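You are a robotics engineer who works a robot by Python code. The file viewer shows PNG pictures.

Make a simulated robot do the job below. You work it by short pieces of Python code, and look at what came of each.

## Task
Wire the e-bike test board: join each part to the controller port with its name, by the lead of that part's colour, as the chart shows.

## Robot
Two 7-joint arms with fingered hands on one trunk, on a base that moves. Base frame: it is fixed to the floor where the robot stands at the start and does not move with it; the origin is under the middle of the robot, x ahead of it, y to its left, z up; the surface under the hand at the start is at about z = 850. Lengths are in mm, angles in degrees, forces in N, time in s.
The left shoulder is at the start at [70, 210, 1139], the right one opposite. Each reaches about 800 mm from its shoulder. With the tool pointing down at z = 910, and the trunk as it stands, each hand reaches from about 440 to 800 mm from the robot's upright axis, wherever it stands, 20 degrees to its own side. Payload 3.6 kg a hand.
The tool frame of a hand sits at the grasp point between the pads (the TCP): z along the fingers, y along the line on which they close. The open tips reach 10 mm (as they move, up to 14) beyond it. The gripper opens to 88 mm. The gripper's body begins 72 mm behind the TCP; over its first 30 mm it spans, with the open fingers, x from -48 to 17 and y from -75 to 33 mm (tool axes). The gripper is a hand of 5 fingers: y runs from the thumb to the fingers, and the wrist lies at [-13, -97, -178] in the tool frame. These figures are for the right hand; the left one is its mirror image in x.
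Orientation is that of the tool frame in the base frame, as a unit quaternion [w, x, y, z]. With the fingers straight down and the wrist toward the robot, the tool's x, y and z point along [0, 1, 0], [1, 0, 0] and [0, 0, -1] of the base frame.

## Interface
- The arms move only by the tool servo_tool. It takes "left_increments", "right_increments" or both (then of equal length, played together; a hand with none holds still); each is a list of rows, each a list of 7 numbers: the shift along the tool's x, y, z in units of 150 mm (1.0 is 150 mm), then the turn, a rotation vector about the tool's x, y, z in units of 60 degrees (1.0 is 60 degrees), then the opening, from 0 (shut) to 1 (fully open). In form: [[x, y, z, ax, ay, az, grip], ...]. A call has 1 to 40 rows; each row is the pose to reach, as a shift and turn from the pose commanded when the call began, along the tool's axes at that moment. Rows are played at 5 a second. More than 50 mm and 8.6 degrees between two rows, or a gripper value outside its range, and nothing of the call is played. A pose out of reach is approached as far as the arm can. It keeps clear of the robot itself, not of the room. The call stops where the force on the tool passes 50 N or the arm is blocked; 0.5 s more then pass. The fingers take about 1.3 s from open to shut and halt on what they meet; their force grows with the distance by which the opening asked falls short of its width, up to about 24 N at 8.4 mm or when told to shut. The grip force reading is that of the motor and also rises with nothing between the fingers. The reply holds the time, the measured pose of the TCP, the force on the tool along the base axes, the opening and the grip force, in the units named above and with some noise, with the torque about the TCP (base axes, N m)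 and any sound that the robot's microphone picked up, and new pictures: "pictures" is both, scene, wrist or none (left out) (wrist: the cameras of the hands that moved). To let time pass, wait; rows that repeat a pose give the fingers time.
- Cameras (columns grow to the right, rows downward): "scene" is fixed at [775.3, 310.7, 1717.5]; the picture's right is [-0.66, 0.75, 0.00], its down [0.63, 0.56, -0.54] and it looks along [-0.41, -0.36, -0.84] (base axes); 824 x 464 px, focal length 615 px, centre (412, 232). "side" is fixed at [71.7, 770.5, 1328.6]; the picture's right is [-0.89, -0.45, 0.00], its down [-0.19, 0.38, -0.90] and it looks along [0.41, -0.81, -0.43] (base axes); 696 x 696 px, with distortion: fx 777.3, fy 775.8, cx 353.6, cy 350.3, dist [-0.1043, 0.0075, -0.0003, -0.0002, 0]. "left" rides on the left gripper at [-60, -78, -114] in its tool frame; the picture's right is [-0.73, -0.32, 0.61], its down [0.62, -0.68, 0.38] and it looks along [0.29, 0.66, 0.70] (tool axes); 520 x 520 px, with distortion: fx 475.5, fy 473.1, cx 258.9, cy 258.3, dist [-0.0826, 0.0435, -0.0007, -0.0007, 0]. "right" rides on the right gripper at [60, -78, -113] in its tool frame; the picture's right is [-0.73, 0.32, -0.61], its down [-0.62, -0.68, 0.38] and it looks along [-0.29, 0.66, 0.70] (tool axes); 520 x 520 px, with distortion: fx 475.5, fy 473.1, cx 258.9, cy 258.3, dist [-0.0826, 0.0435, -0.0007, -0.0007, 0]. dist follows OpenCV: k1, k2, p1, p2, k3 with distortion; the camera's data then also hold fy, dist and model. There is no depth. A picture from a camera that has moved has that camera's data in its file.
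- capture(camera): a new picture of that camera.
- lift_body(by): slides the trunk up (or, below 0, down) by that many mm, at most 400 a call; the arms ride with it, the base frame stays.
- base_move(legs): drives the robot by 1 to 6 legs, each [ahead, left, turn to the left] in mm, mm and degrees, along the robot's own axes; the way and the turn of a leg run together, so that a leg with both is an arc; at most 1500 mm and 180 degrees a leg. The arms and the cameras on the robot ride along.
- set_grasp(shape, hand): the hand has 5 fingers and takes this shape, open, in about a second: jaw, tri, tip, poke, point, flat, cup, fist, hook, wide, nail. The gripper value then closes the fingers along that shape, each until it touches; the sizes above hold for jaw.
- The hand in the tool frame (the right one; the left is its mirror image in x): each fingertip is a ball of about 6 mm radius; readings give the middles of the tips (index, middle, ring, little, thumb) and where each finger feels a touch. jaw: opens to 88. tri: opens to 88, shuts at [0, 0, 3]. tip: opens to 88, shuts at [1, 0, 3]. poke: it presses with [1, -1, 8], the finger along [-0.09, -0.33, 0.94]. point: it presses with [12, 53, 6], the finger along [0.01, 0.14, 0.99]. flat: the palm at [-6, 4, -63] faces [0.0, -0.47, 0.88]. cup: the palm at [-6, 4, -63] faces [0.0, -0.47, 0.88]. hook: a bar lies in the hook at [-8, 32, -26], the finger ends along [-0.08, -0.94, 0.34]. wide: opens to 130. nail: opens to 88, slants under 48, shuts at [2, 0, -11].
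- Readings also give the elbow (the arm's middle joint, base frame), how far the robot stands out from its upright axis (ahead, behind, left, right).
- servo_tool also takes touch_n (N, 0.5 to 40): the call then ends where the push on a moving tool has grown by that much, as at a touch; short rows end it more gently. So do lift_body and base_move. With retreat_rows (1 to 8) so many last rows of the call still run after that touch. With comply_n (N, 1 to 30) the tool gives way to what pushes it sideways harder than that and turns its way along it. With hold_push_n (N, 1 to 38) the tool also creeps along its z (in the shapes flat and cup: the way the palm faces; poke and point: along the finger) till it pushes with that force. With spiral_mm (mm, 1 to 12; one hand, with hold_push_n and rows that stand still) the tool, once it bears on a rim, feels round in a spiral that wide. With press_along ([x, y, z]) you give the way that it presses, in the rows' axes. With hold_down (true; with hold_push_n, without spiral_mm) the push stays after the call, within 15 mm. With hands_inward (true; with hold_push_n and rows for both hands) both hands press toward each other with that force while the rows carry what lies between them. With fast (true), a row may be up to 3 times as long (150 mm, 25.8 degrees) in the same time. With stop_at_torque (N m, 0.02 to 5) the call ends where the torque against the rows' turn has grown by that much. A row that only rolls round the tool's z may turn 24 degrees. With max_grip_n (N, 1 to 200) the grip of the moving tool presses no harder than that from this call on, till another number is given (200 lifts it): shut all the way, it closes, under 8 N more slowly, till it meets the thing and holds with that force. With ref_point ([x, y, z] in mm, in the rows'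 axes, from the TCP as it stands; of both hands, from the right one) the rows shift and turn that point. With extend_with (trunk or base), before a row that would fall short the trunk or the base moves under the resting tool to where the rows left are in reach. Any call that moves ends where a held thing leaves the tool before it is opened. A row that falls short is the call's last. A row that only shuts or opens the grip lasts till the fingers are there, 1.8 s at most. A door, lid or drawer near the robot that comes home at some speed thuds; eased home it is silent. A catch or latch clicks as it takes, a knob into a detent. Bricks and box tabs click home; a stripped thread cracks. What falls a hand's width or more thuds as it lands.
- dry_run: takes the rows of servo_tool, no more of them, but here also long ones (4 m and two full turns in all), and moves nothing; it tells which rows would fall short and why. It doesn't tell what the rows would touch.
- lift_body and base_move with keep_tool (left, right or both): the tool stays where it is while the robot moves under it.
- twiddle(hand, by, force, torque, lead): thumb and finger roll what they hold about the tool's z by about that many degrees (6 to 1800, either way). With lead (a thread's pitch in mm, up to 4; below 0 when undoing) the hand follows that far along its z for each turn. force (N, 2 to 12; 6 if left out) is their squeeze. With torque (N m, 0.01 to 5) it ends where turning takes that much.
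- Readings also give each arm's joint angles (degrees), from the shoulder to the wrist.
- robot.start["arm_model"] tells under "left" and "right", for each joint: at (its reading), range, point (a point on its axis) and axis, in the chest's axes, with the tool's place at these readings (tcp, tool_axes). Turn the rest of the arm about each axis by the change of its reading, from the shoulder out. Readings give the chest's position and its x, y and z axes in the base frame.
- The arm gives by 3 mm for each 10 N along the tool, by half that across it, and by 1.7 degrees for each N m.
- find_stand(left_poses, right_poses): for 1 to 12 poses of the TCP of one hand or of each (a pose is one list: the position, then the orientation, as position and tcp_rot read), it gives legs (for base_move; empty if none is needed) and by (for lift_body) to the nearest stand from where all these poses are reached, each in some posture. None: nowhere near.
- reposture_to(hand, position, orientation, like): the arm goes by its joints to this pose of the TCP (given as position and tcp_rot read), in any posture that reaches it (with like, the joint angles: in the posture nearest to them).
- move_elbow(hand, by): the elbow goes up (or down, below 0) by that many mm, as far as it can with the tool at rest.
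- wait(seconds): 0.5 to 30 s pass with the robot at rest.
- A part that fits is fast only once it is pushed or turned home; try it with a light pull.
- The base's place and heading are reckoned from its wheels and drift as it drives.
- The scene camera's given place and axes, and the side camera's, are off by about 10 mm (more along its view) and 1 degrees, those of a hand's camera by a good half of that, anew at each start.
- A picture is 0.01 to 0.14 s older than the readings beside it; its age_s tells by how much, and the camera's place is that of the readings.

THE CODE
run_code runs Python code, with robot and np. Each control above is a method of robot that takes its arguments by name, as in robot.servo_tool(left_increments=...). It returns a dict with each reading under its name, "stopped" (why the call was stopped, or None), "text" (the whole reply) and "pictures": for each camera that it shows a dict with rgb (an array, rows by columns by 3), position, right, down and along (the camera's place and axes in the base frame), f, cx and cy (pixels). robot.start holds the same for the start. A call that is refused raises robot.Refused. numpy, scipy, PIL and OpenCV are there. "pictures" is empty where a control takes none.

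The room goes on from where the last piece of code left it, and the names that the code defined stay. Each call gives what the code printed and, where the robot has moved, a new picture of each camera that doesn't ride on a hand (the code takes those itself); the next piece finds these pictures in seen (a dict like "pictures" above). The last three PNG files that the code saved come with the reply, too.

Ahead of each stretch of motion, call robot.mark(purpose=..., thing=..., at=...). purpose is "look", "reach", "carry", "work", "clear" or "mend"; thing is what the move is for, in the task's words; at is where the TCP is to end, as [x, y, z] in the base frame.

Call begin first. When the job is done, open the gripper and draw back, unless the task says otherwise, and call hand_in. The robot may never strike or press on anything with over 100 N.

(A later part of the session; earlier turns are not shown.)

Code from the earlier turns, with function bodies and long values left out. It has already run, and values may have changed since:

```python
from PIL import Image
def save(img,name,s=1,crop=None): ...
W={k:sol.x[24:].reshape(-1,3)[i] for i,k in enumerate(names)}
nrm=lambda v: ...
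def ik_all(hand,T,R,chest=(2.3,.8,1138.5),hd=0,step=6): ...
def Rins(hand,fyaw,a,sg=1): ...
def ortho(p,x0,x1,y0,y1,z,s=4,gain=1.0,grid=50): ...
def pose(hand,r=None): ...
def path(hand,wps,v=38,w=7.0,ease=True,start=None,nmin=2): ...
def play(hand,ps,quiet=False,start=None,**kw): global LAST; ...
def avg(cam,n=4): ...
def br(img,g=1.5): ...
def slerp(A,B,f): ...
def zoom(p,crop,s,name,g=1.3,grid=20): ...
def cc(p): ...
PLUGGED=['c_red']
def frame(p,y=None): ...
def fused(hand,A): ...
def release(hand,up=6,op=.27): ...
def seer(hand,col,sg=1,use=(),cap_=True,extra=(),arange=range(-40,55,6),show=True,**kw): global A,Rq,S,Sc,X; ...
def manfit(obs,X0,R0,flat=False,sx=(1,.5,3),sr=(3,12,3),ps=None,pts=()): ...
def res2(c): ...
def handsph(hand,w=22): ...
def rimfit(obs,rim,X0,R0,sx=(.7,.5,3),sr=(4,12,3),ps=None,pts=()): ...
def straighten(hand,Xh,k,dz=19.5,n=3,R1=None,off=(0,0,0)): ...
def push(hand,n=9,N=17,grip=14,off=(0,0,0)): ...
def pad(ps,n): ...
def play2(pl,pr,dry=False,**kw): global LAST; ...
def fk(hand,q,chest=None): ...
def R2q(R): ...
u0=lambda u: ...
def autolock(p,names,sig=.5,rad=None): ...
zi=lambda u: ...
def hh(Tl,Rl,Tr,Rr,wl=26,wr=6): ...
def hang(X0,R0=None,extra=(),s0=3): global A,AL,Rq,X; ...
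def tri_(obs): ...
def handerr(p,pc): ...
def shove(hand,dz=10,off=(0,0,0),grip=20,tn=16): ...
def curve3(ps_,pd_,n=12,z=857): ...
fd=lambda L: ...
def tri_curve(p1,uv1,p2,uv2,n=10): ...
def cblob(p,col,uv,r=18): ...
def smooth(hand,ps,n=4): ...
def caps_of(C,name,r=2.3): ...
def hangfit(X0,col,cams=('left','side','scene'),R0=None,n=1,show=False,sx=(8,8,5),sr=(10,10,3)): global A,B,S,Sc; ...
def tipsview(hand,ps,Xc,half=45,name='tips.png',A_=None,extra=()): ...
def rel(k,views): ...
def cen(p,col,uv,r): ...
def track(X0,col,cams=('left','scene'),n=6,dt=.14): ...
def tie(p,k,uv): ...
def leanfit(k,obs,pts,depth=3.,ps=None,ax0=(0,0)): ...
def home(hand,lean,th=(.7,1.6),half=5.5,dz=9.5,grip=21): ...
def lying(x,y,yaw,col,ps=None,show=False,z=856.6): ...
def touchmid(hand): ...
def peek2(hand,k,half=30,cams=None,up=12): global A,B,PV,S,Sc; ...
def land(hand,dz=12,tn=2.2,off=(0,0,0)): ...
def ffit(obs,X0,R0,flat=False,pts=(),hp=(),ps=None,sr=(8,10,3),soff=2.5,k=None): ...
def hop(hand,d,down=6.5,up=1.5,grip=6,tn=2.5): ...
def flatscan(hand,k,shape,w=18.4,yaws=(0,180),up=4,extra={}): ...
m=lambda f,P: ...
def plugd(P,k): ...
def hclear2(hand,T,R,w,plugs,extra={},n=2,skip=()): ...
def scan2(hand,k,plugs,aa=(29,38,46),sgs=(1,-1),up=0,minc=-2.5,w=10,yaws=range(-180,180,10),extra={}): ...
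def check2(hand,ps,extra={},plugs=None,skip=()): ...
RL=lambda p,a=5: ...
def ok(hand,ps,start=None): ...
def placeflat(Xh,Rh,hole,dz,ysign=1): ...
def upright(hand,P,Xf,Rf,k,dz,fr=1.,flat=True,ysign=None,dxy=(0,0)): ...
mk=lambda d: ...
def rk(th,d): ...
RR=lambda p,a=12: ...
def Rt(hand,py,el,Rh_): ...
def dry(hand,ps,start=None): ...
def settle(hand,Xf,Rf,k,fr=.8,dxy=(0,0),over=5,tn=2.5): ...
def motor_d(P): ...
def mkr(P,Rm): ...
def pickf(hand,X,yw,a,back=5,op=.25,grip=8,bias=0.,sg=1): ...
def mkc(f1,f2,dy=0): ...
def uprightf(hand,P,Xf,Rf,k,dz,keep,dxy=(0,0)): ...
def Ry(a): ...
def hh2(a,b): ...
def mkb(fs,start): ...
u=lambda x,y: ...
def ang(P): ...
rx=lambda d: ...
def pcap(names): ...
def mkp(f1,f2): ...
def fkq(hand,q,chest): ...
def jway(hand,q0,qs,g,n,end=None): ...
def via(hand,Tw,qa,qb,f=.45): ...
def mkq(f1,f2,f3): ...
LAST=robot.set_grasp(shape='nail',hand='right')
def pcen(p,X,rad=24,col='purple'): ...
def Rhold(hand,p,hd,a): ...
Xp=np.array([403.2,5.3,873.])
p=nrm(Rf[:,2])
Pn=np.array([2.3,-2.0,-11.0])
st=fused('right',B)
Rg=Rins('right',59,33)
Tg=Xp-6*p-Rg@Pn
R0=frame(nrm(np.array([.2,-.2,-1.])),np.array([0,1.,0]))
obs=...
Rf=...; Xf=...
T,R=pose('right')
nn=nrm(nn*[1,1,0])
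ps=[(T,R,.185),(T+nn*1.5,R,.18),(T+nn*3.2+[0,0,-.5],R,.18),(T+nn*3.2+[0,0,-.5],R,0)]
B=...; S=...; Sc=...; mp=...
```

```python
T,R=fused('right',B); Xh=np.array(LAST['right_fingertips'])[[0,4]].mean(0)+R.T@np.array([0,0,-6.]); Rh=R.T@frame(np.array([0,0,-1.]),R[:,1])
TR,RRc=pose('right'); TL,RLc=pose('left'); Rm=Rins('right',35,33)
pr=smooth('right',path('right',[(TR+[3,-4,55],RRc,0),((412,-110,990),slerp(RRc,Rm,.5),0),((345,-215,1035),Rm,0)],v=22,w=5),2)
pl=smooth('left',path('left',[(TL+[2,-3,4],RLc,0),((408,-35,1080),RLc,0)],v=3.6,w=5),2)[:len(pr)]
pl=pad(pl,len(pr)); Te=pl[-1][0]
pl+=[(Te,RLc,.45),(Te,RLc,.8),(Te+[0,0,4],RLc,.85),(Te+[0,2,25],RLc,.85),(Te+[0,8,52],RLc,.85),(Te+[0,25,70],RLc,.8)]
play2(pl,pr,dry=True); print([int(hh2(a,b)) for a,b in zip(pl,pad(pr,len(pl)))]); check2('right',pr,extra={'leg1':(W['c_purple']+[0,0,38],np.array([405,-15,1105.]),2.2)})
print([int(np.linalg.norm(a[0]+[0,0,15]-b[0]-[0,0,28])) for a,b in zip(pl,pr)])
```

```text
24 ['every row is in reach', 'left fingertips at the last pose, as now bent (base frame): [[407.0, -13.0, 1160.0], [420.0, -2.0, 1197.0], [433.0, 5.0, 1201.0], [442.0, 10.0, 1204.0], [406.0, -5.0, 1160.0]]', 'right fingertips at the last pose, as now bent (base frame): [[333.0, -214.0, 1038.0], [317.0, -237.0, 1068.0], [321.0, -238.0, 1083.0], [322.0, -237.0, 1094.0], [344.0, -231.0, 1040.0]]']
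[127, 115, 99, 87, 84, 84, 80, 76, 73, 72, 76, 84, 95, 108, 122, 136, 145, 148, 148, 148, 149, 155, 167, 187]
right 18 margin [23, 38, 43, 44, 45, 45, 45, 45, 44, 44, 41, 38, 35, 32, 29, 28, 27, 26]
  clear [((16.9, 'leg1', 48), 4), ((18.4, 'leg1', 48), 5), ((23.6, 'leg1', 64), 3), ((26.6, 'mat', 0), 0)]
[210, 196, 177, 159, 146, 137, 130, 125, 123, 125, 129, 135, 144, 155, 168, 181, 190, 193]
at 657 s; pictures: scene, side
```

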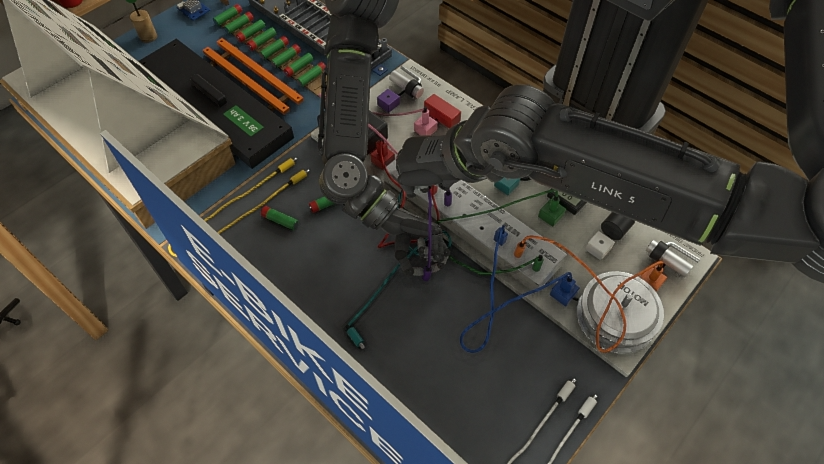

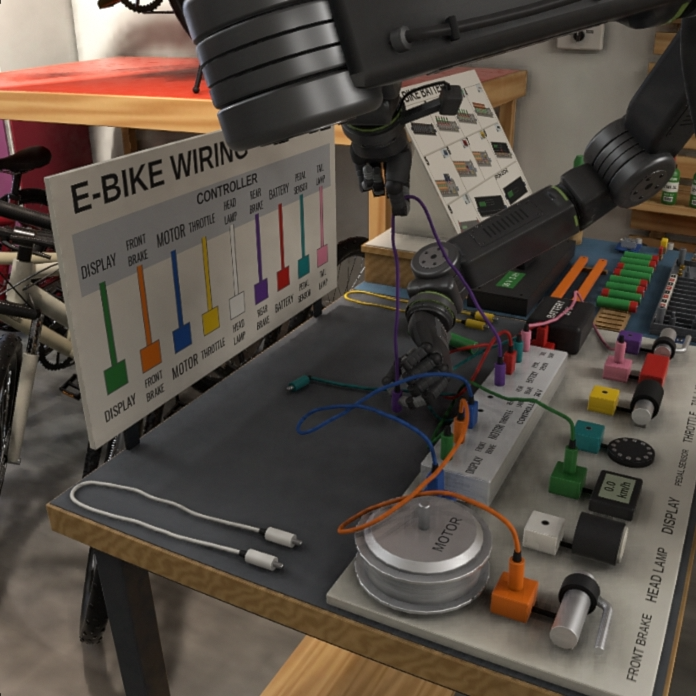

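```python
robot.mark(purpose='carry',thing='purple plug to the REAR BRAKE socket',at=[float(v) for v in pr[-1][0]])
play2(pl,pr,max_grip_n=7); print(LAST['right_fingertips'])
A=avg('left',2); B=avg('right',2); S=avg('side',3)
Image.fromarray(np.hstack([br(A['rgb'],1.4),br(B['rgb'],1.4)])).resize((1560,780)).save('c.png'); mS=zoom(S,(320,100,660,440),3,'b.png')
```

```text
t 663.4 left pos [410.2, -8.4, 1149.4] F [-0.1, -0.5, -0.1] M [-0.03, 0.04, 0.0] w 71.1 gf 0.0 q [76.4, 38.1, -86.2, 117.8, 77.8, -53.1, 14.1] chest 1383.6 stopped None
   > right_touch: [[1.1, 3.4, -7.2], -, -, -, [3.2, -8.2, -8.7]]
   > left joints allow a turn about the tool's z of: [100.0, -170.0]
   > right joints allow a turn about the tool's z of: [200.0, -150.0]
t 663.4 right pos [346.2, -214.0, 1034.6] F [0.0, 0.6, 0.1] M [-0.01, 0.03, 0.0] w 6.3 gf 7.1 q [-18.3, 76.0, -22.6, 117.3, 138.7, -36.0, -170.6] chest 1383.6 stopped None
   > right_touch: [[1.1, 3.4, -7.2], -, -, -, [3.2, -8.2, -8.7]]
   > left joints allow a turn about the tool's z of: [100.0, -170.0]
   > right joints allow a turn about the tool's z of: [200.0, -150.0]
[[3.4, 8.2, -10.7], [-6.6, -1.8, -48.4], [-21.1, -4.8, -54.8], [-31.5, -4.8, -59.7], [2.2, -11.6, -12.3]]
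at 664 s; pictures: scene, side, c.png, b.png
```

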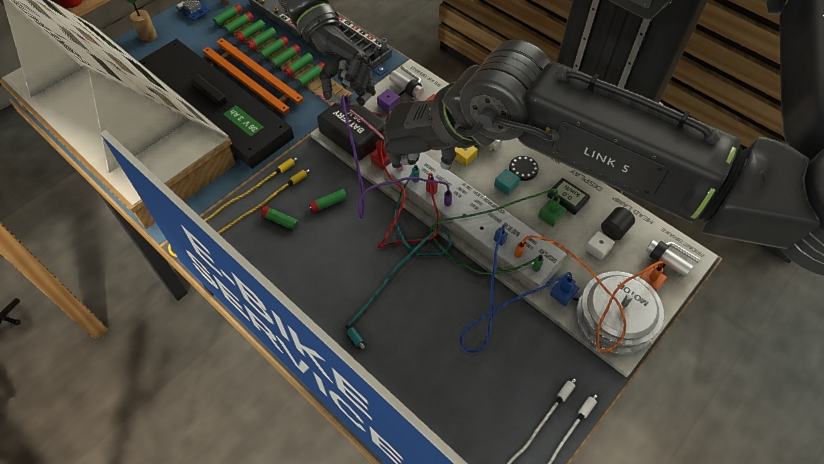

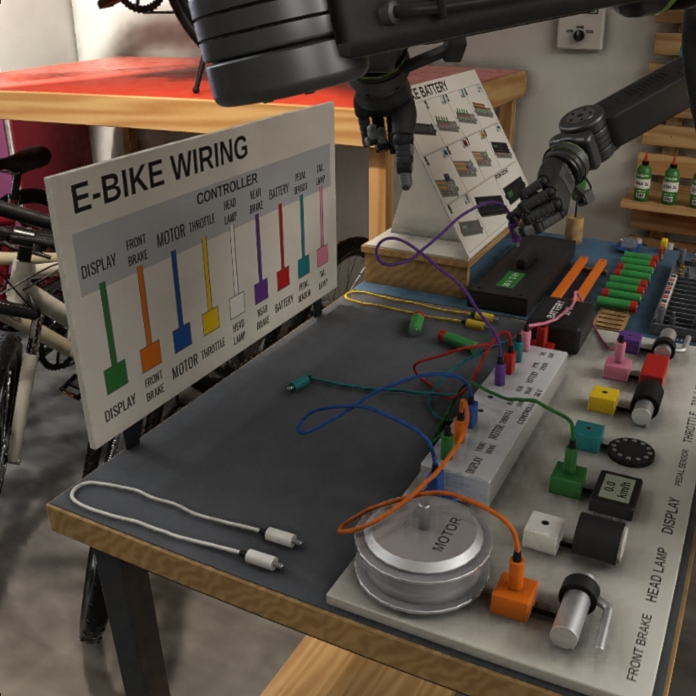

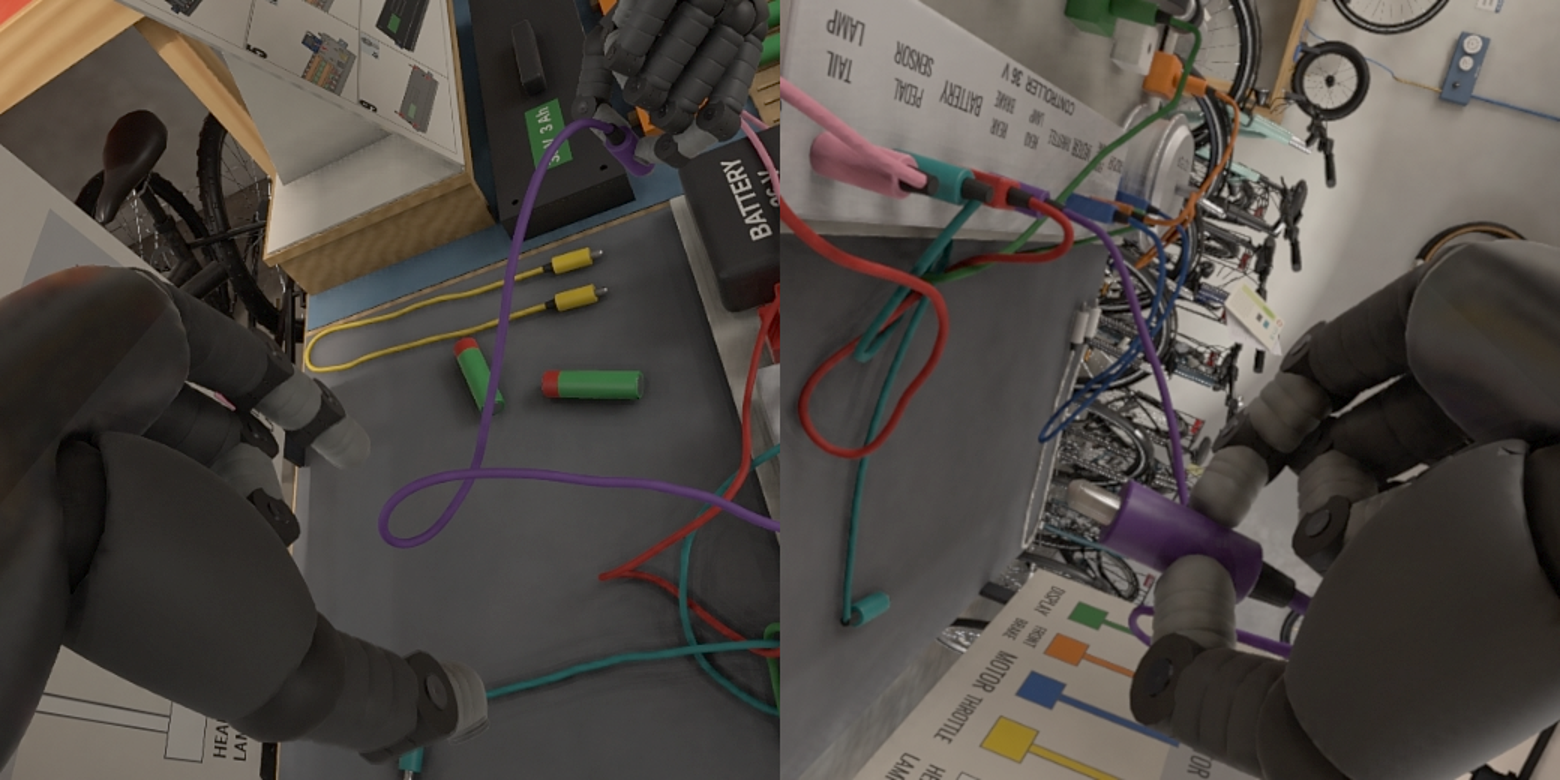

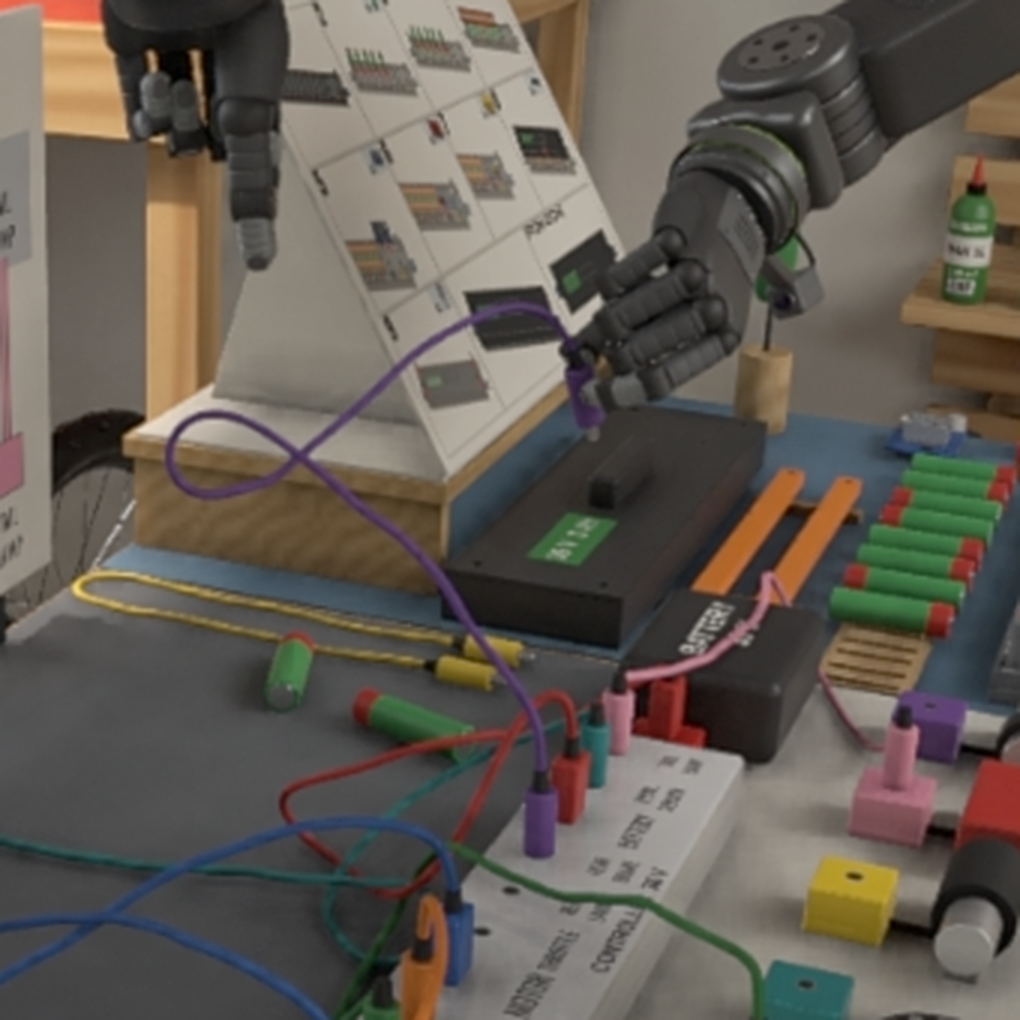

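```python
T,R=fused('right',B); u2=lambda x,y:(np.array([x-780,y])+.5)/1.5-.5
tm=np.array([2.8,-1.7,-11.5]); pt=nrm(np.array([.96,0,.27])); Xh0=tm+4.2*np.array([-.27,0,.96])+5*pt
R0=frame(R@pt,R[:,1])
obs=[(B,'b',[u2(*p_) for p_ in [(1130,482),(1180,503),(1255,542),(1102,541),(1150,566),(1240,599),(1113,510),(1261,565)]]),
     (B,'p',[u2(*p_) for p_ in [(1085,481),(1115,493),(1072,507),(1100,523),(1068,490)]]),
     (S,'b',[mS(*p_) for p_ in [(566,372),(571,400),(578,428),(602,422)]])]
Xf,Rf,off=ffit(obs,T+R@Xh0,R0,False,[(S,mS(594,440),23.5,.8)],(),None,sr=(8,15,3),soff=.5)
Xh,Rh=R.T@(Xf-T),R.T@Rf; print(Xh,Rh[:,2])
Xh=Xh0+np.clip(Xh-Xh0,-1.5,1.5)
a_in=np.degrees(np.arcsin(Rh[2,2])); Ri=Rins('right',22,max(24,a_in+6)); Ti=W['p_purple']+[0,0,9]-Ri@(Xh+24*Rh[:,2])
T,R=pose('right'); ps=smooth('right',path('right',[((230,-285,1010),slerp(R,Ri,.7),0),(Ti+[2,0,35],Ri,0),(Ti,Ri,0)],v=28,w=5),2)
print(a_in,Ti,hclear2('right',Ti+[-4,0,-20],Ri,10,PLUGGED,{},3,('p_purple',)))
if ok('right',ps):
    robot.mark(purpose='carry',thing='purple plug to the REAR BRAKE socket',at=[float(v) for v in Ti])
    play('right',ps,max_grip_n=4); print(LAST['right_fingertips'])
    mp=peek2('right','p_purple',half=34,up=20)
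```

```text
ffit [-0.7  3.6  3.2  2.6 -1.3  0.  -2.8 -0.5  0.7] res [-0.3  0.8 -1.6 -0.7 -0.2 -3.3 -1.  -1.6 -1.5  0.5 -0.4  1.7  0.3 -1.4 -0.9 -0.2 -0.5 -0.4  0.5] axis [-0.2  -0.2  -0.96]
[ 3.03  1.63 -6.63] [ 0.96 -0.05  0.29]
17.02654393050335 [ 186.76 -288.45  919.79] [(9.8, 'rb', 7), (30.4, 'mat', 75), (35.4, 'board', 0)]
right hand would fall short: row 7, 8, 9, 10, 11, 12 (row 7: joint 6, 7 at its end (1 is at the shoulder); short by 8.0 mm and 1.0 degrees; another posture of the arm reaches the last pose; with extend_with the robot looks for a place from which the rows are in reach)
at 664 s; pictures: scene, side
```

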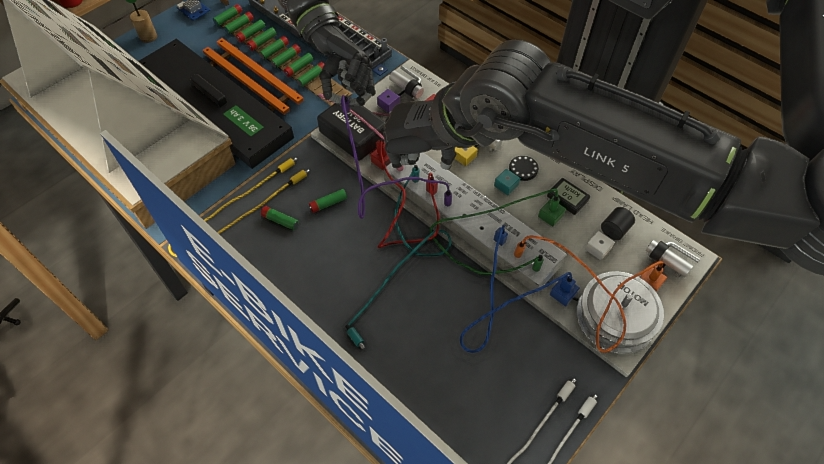

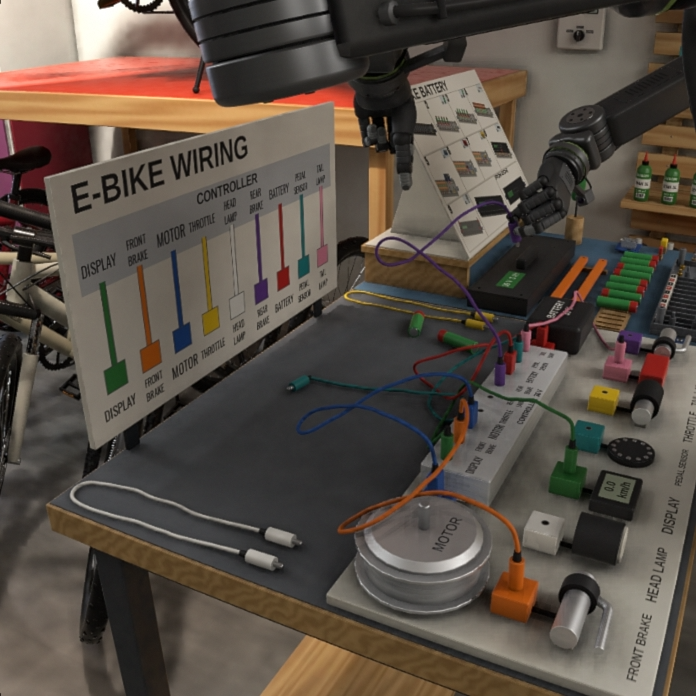

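```python
ch=LAST['chest position']; q0=np.array(LAST['right_joint angles'])
for hd in(-30,-10,10,30,50,70):
  for a in(22,30):
    Ri=Rins('right',hd,a); Ti=W['p_purple']+[0,0,0]-Ri@(Xh+24*Rh[:,2]); sol=ik_all('right',Ti,Ri,ch,0,8)
    same=[o for o in sol if o[1][5]<0 and o[1][6]<-60][:1]; oth=[o for o in sol if o[1][5]>0][:1]
    print(hd,a,[(round(o[0]),o[1].round().tolist()) for o in same+oth])
```

```text
-30 22 [(19, [-47.0, 55.0, -42.0, 105.0, 71.0, 58.0, -116.0])]
-30 30 [(-7, [-40.0, -29.0, 51.0, 110.0, 91.0, -66.0, -179.0]), (24, [-40.0, 63.0, -51.0, 110.0, 83.0, 57.0, -116.0])]
-10 22 [(25, [-38.0, 66.0, -52.0, 101.0, 58.0, 56.0, -104.0])]
-10 30 [(-8, [-40.0, -17.0, 49.0, 106.0, 90.0, -80.0, -180.0]), (30, [-31.0, 71.0, -61.0, 106.0, 67.0, 51.0, -104.0])]
10 22 [(27, [-39.0, 69.0, -45.0, 96.0, 31.0, 51.0, -84.0])]
10 30 [(33, [-13.0, 77.0, -76.0, 101.0, 46.0, 48.0, -89.0])]
30 22 [(27, [-34.0, 70.0, -41.0, 91.0, 2.0, 54.0, -64.0])]
30 30 [(34, [-13.0, 78.0, -68.0, 96.0, 13.0, 47.0, -66.0])]
50 22 [(19, [24.0, 74.0, -106.0, 85.0, 2.0, 62.0, -67.0])]
50 30 [(28, [17.0, 77.0, -93.0, 92.0, -7.0, 53.0, -54.0])]
70 22 [(13, [51.0, 66.0, -134.0, 81.0, -6.0, 67.0, -66.0])]
70 30 [(20, [36.0, 73.0, -108.0, 88.0, -24.0, 61.0, -46.0])]
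at 664 s; pictures: none, as the robot has not moved
```

```python
Ri=Rins('right',8,26); Ti=W['p_purple']+[0,0,9]-Ri@(Xh+24*Rh[:,2]); Th=Ti+[4,0,45]
sol=[o for o in ik_all('right',Th,Ri,ch,0,4) if o[1][5]>0 and o[1][6]<0]; sol=sorted(sol[:12],key=lambda o:abs(o[1]-q0)[:4].sum())[0]; print(sol[0],sol[1].round())
cands={}
for Tw in[(290,-255,1010),(310,-250,1000),(270,-270,1000),(300,-230,1030)]:
    qv=via('right',np.array(Tw),q0,sol[1],f=.42); wp=jway('right',q0,[qv,sol[1]],0,10)
    wp=[(np.array([w[0][0],w[0][1],max(w[0][2],995 if i<6 else 975 if i<9 else 0)]),w[1],0) for i,w in enumerate(wp)]
    ps=smooth('right',path('right',wp+[(Ti,Ri,0)],v=28,w=6),2); cands[Tw]=ps
    print(qv.round(),[(w[0].round().tolist(),round(np.degrees(np.arctan2(w[1][1,2],w[1][0,2]))),round(np.degrees(np.arcsin(-w[1][2,2])))) for w in wp[::2]]); print('  ',len(ps),dry('right',ps)[:160])
```

```text
6.902293749487555 [-59.  80. -28. 112.  42.  47. -90.]
[ -34.   96.  -27.  132.   98.   -0. -137.] [([330.0, -232.0, 1013.0], 28, 39), ([305.0, -256.0, 1000.0], 15, 41), ([293.0, -267.0, 996.0], 8, 36), ([276.0, -290.0, 975.0], 2, 30), ([228.0, -295.0, 975.0], 4, 27)]
   15 right hand would fall short: row 11, 12, 13, 14, 15 (row 11: joint 7 at its end (1 is at the shoulder); short by 18.0 mm and 3.0 degrees; another posture of the
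[ -35.   87.  -23.  128.   98.    0. -137.] [([335.0, -229.0, 1011.0], 27, 38), ([319.0, -250.0, 995.0], 13, 39), ([308.0, -265.0, 995.0], 4, 34), ([281.0, -293.0, 975.0], -1, 29), ([229.0, -296.0, 975.0], 3, 26)]
   15 right hand would fall short: row 11, 12, 13, 14, 15 (row 11: joint 7 at its end (1 is at the shoulder); short by 25.0 mm and 4.0 degrees; another posture of the
[ -34.   99.  -30.  132.   98.   -0. -137.] [([325.0, -235.0, 1009.0], 28, 40), ([290.0, -266.0, 995.0], 14, 44), ([275.0, -279.0, 995.0], 8, 39), ([266.0, -295.0, 975.0], 3, 32), ([225.0, -296.0, 975.0], 5, 27)]
   16 right hand would fall short: row 12, 13, 14, 15, 16 (row 12: joint 6, 7 at its end (1 is at the shoulder); short by 13.0 mm and 3.0 degrees; another posture of 
[ -34.   94.  -26.  133.   80.    0. -155.] [([333.0, -230.0, 1013.0], 29, 36), ([318.0, -246.0, 1005.0], 23, 30), ([302.0, -234.0, 1023.0], 26, 19), ([283.0, -268.0, 990.0], 12, 19), ([231.0, -287.0, 975.0], 7, 23)]
   22 right hand would fall short: row 11, 12, 13, 14, 15, 16, 17, 18, 19, 20, 21, 22 (row 11: joint 7 at its end (1 is at the shoulder); short by 10.0 mm and 5.0 deg
at 664 s; pictures: scene, side
```

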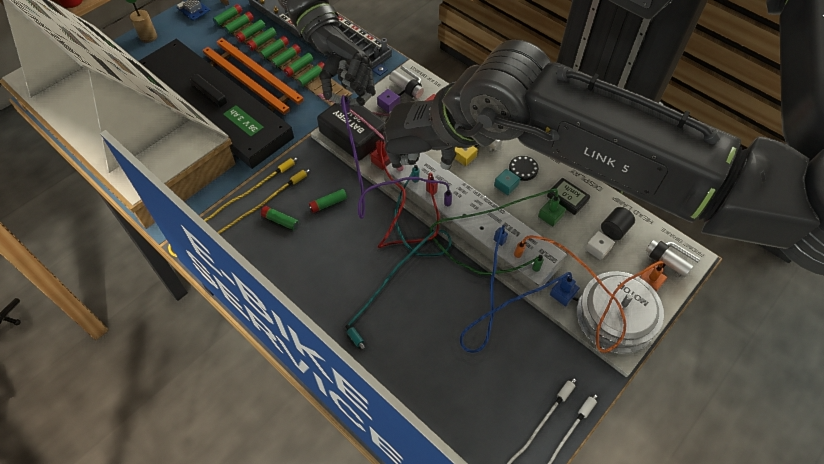

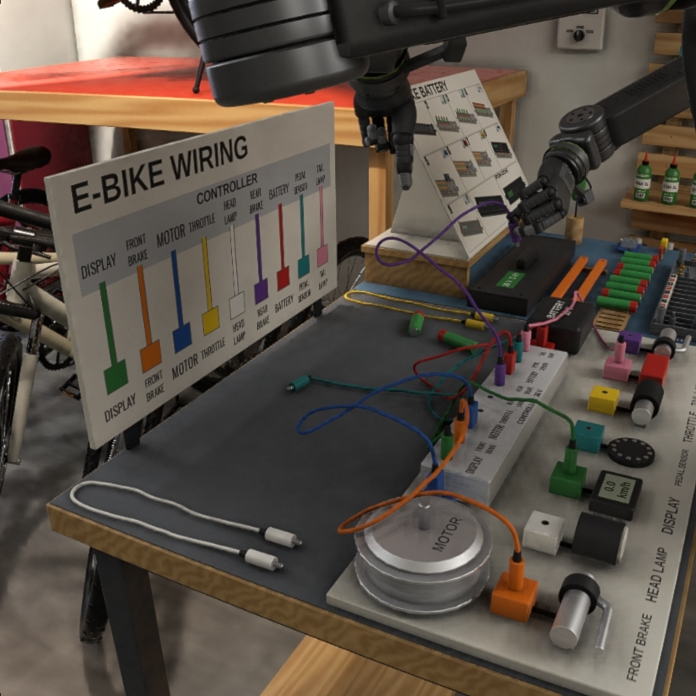

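```python
T,R=pose('right'); found=[]
for pit in(45,55,65):
  for hd in(20,0,-20):
    for Pv in[(310,-250,1020),(260,-270,1020)]:
        Rv=Rins('right',hd,pit)
        ps=smooth('right',path('right',[(Pv,Rv,0),(Ti+[10,0,60],slerp(Rv,Ri,.85),0),(Ti,Ri,0)],v=28,w=6.5),2)
        t=dry('right',ps); good='every row' in t
        if good: found.append((len(ps),pit,hd,Pv,ps))
        print(pit,hd,Pv,len(ps),'OK' if good else t[30:110])
```

```text
45 20 (310, -250, 1020) 12 ow 9, 10, 11, 12 (row 9: joint 6, 7 at its end (1 is at the shoulder); short by 
45 20 (260, -270, 1020) 12 ow 9, 10, 11, 12 (row 9: joint 6, 7 at its end (1 is at the shoulder); short by 
45 0 (310, -250, 1020) 15 ow 12, 13, 14, 15 (row 12: joint 6, 7 at its end (1 is at the shoulder); short b
45 0 (260, -270, 1020) 13 ow 10, 11, 12, 13 (row 10: joint 6, 7 at its end (1 is at the shoulder); short b
45 -20 (310, -250, 1020) 18 OK
45 -20 (260, -270, 1020) 18 ow 15, 16, 17, 18 (row 15: joint 6, 7 at its end (1 is at the shoulder); short b
55 20 (310, -250, 1020) 14 ow 11, 12, 13, 14 (row 11: joint 6, 7 at its end (1 is at the shoulder); short b
55 20 (260, -270, 1020) 13 ow 10, 11, 12, 13 (row 10: joint 6, 7 at its end (1 is at the shoulder); short b
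55 0 (310, -250, 1020) 16 ow 13, 14, 15, 16 (row 13: joint 6, 7 at its end (1 is at the shoulder); short b
55 0 (260, -270, 1020) 15 ow 12, 13, 14, 15 (row 12: joint 6, 7 at its end (1 is at the shoulder); short b
55 -20 (310, -250, 1020) 19 OK
55 -20 (260, -270, 1020) 19 ow 17, 18, 19 (row 17: joint 6, 7 at its end (1 is at the shoulder); short by 25
65 20 (310, -250, 1020) 16 ow 13, 14, 15, 16 (row 13: joint 6, 7 at its end (1 is at the shoulder); short b
65 20 (260, -270, 1020) 16 ow 13, 14, 15, 16 (row 13: joint 6, 7 at its end (1 is at the shoulder); short b
65 0 (310, -250, 1020) 17 OK
65 0 (260, -270, 1020) 17 ow 15, 16, 17 (row 15: joint 6, 7 at its end (1 is at the shoulder); short by 23
65 -20 (310, -250, 1020) 21 OK
65 -20 (260, -270, 1020) 21 ow 19, 20, 21 (row 19: joint 6, 7 at its end (1 is at the shoulder); short by 22
at 664 s; pictures: scene, side
```

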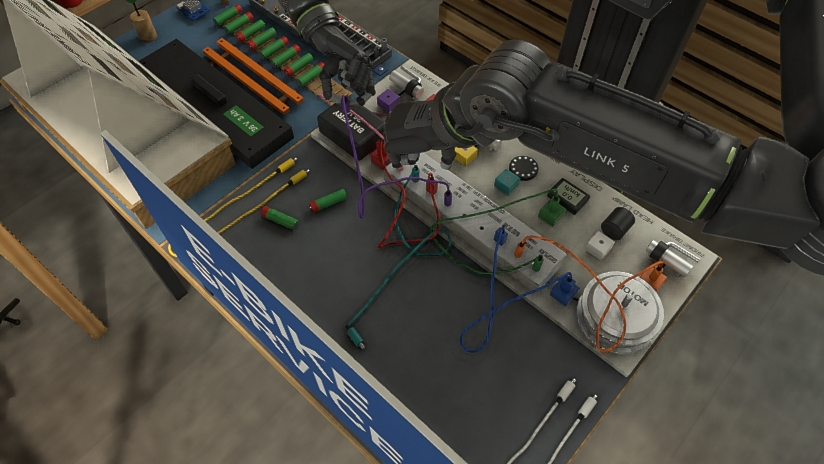

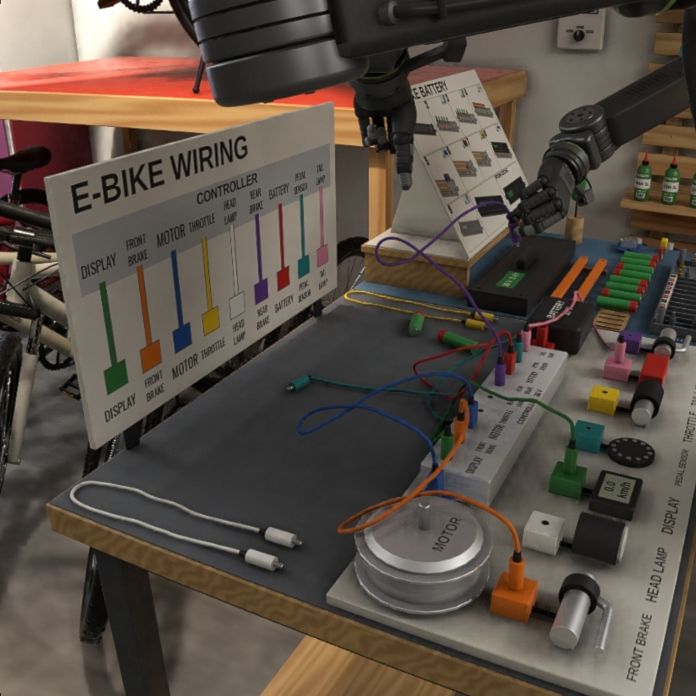

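```python
P0=robot.start['pictures']['scene']; P0=dict(P0); P0['cam']='scene'
save(ortho(cc(P0),-20,330,-620,-200,865,s=3,gain=1.5),'a.png')
for hd,a in((8,26),(-15,26),(25,26),(8,32)):
    R_=Rins('right',hd,a); T_=W['p_purple']+[0,0,-11]-R_@(Xh+24*Rh[:,2]); H=handsph('right',10); P=T_+H[:,:3]@R_.T
    lo=np.argsort(P[:,2]-H[:,3])[:60]; print(hd,a,[(int(i),(P[i]-[0,0,H[i,3]]).round().tolist(),H[i,3]) for i in lo if i>=68][:3])
```

```text
8 26 [(75, [63.0, -396.0, 885.0], np.float64(11.0)), (76, [63.0, -396.0, 885.0], np.float64(11.0)), (77, [59.0, -401.0, 885.0], np.float64(11.0))]
-15 26 [(75, [32.0, -344.0, 885.0], np.float64(11.0)), (76, [32.0, -344.0, 885.0], np.float64(11.0)), (77, [26.0, -347.0, 885.0], np.float64(11.0))]
25 26 [(75, [98.0, -425.0, 885.0], np.float64(11.0)), (76, [98.0, -425.0, 885.0], np.float64(11.0)), (77, [96.0, -431.0, 885.0], np.float64(11.0))]
8 32 [(75, [66.0, -396.0, 898.0], np.float64(11.0)), (76, [66.0, -396.0, 898.0], np.float64(11.0)), (77, [62.0, -401.0, 899.0], np.float64(11.0))]
at 664 s; pictures: a.png
```

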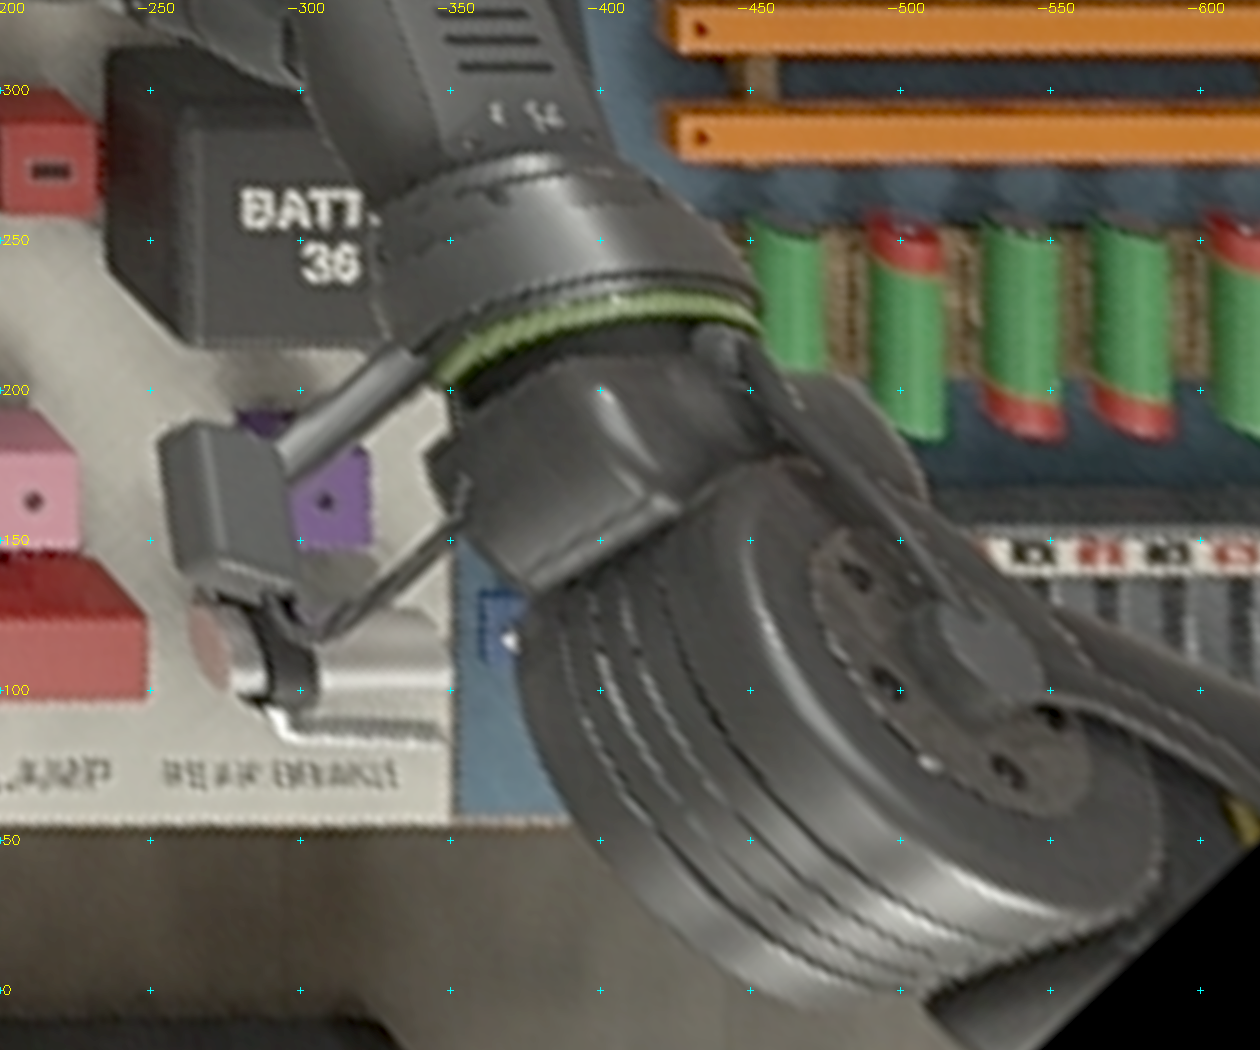

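```python
Ri=Rins('right',-12,25); Ti=W['p_purple']+[0,0,9]-Ri@(Xh+24*Rh[:,2]); Rv=Rins('right',-20,46)
ps=smooth('right',path('right',[((310,-250,1020),Rv,0),(Ti+[10,0,60],slerp(Rv,Ri,.85),0),(Ti,Ri,0)],v=28,w=6.5),2); check2('right',ps)
if ok('right',ps):
    robot.mark(purpose='carry',thing='purple plug to the REAR BRAKE socket',at=[float(v) for v in Ti])
    play('right',ps,max_grip_n=4); print(LAST['right_fingertips'])
    mp=peek2('right','p_purple',half=34,up=20)
```

```text
right 18 margin [26, 24, 21, 18, 15, 13, 10, 8, 6, 5, 7, 10, 15, 18, 20, 21, 21, 20]
  clear [((30.2, 'p_purple', 0), 17), ((35.0, 'p_purple', 0), 16), ((50.2, 'p_purple', 0), 15), ((69.1, 'batt', 0), 14)]
every row is in reach
t 667.7 right pos [188.7, -296.3, 920.7] F [-0.2, 0.9, -0.2] M [0.03, 0.0, -0.01] w 6.0 gf 3.7 q [-42.9, 67.6, -47.3, 105.6, 61.4, 53.3, -105.2] chest 1382.3 stopped None
   > right_touch: [[2.2, 4.6, -7.4], -, -, -, [2.6, -8.3, -8.5]]
   > right joints allow a turn about the tool's z of: [260.0, -40.0]
[[3.0, 6.7, -10.2], [-7.1, -3.3, -47.2], [-21.6, -4.8, -52.8], [-31.2, -6.0, -58.3], [3.2, -11.9, -11.1]]
right p_purple [140. 234.] side p_purple [902. 485.] scene p_purple [1555.  448.]
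at 668 s; pictures: scene, side, peek.png
```

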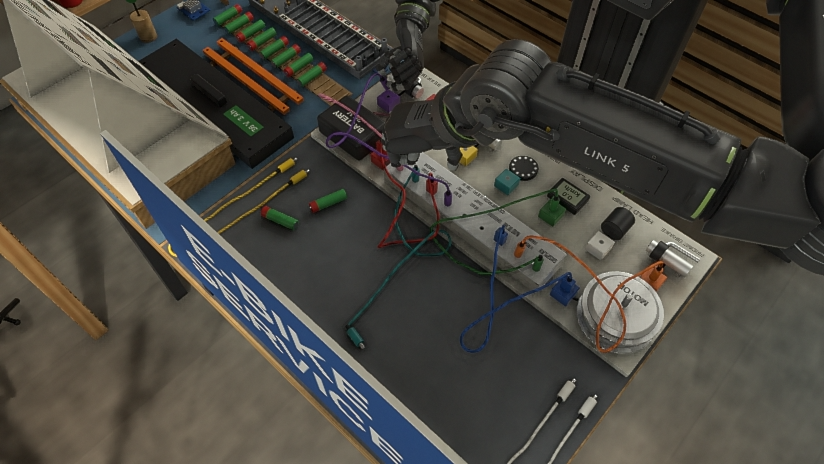

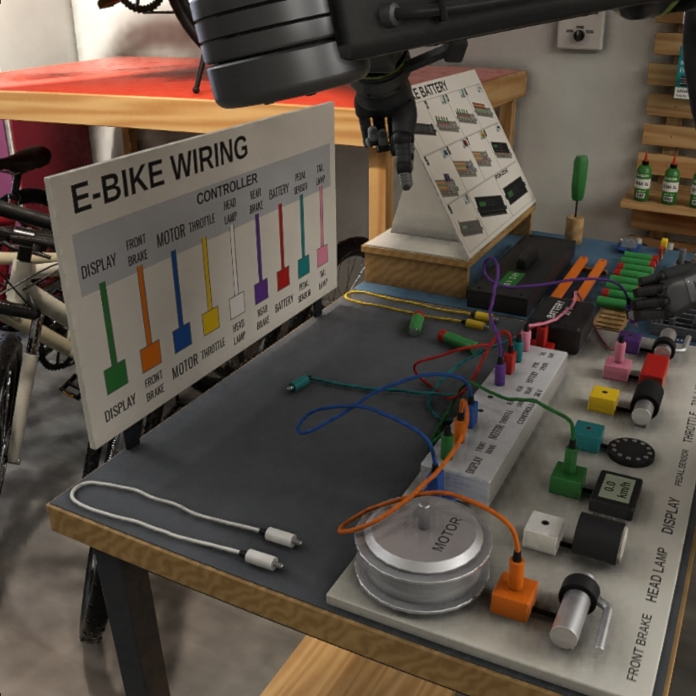

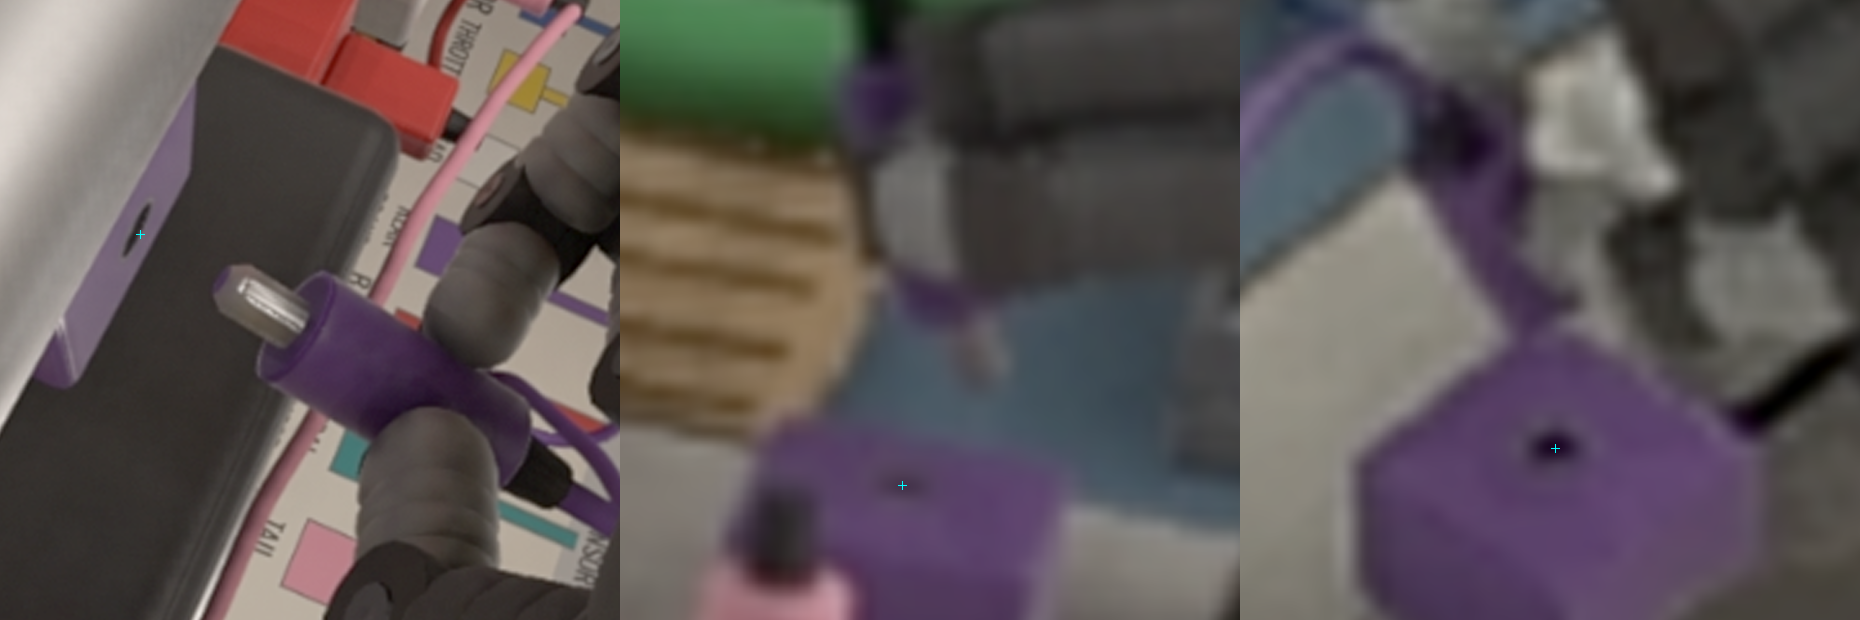

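```python
mB=zoom(B,(60,60,460,520),2.5,'a.png',g=1.5); mC=zoom(Sc,(300,50,460,170),9,'c.png'); mS=zoom(S,(520,260,696,390),8,'b.png')
```

```text
at 668 s; pictures: a.png, c.png, b.png
```

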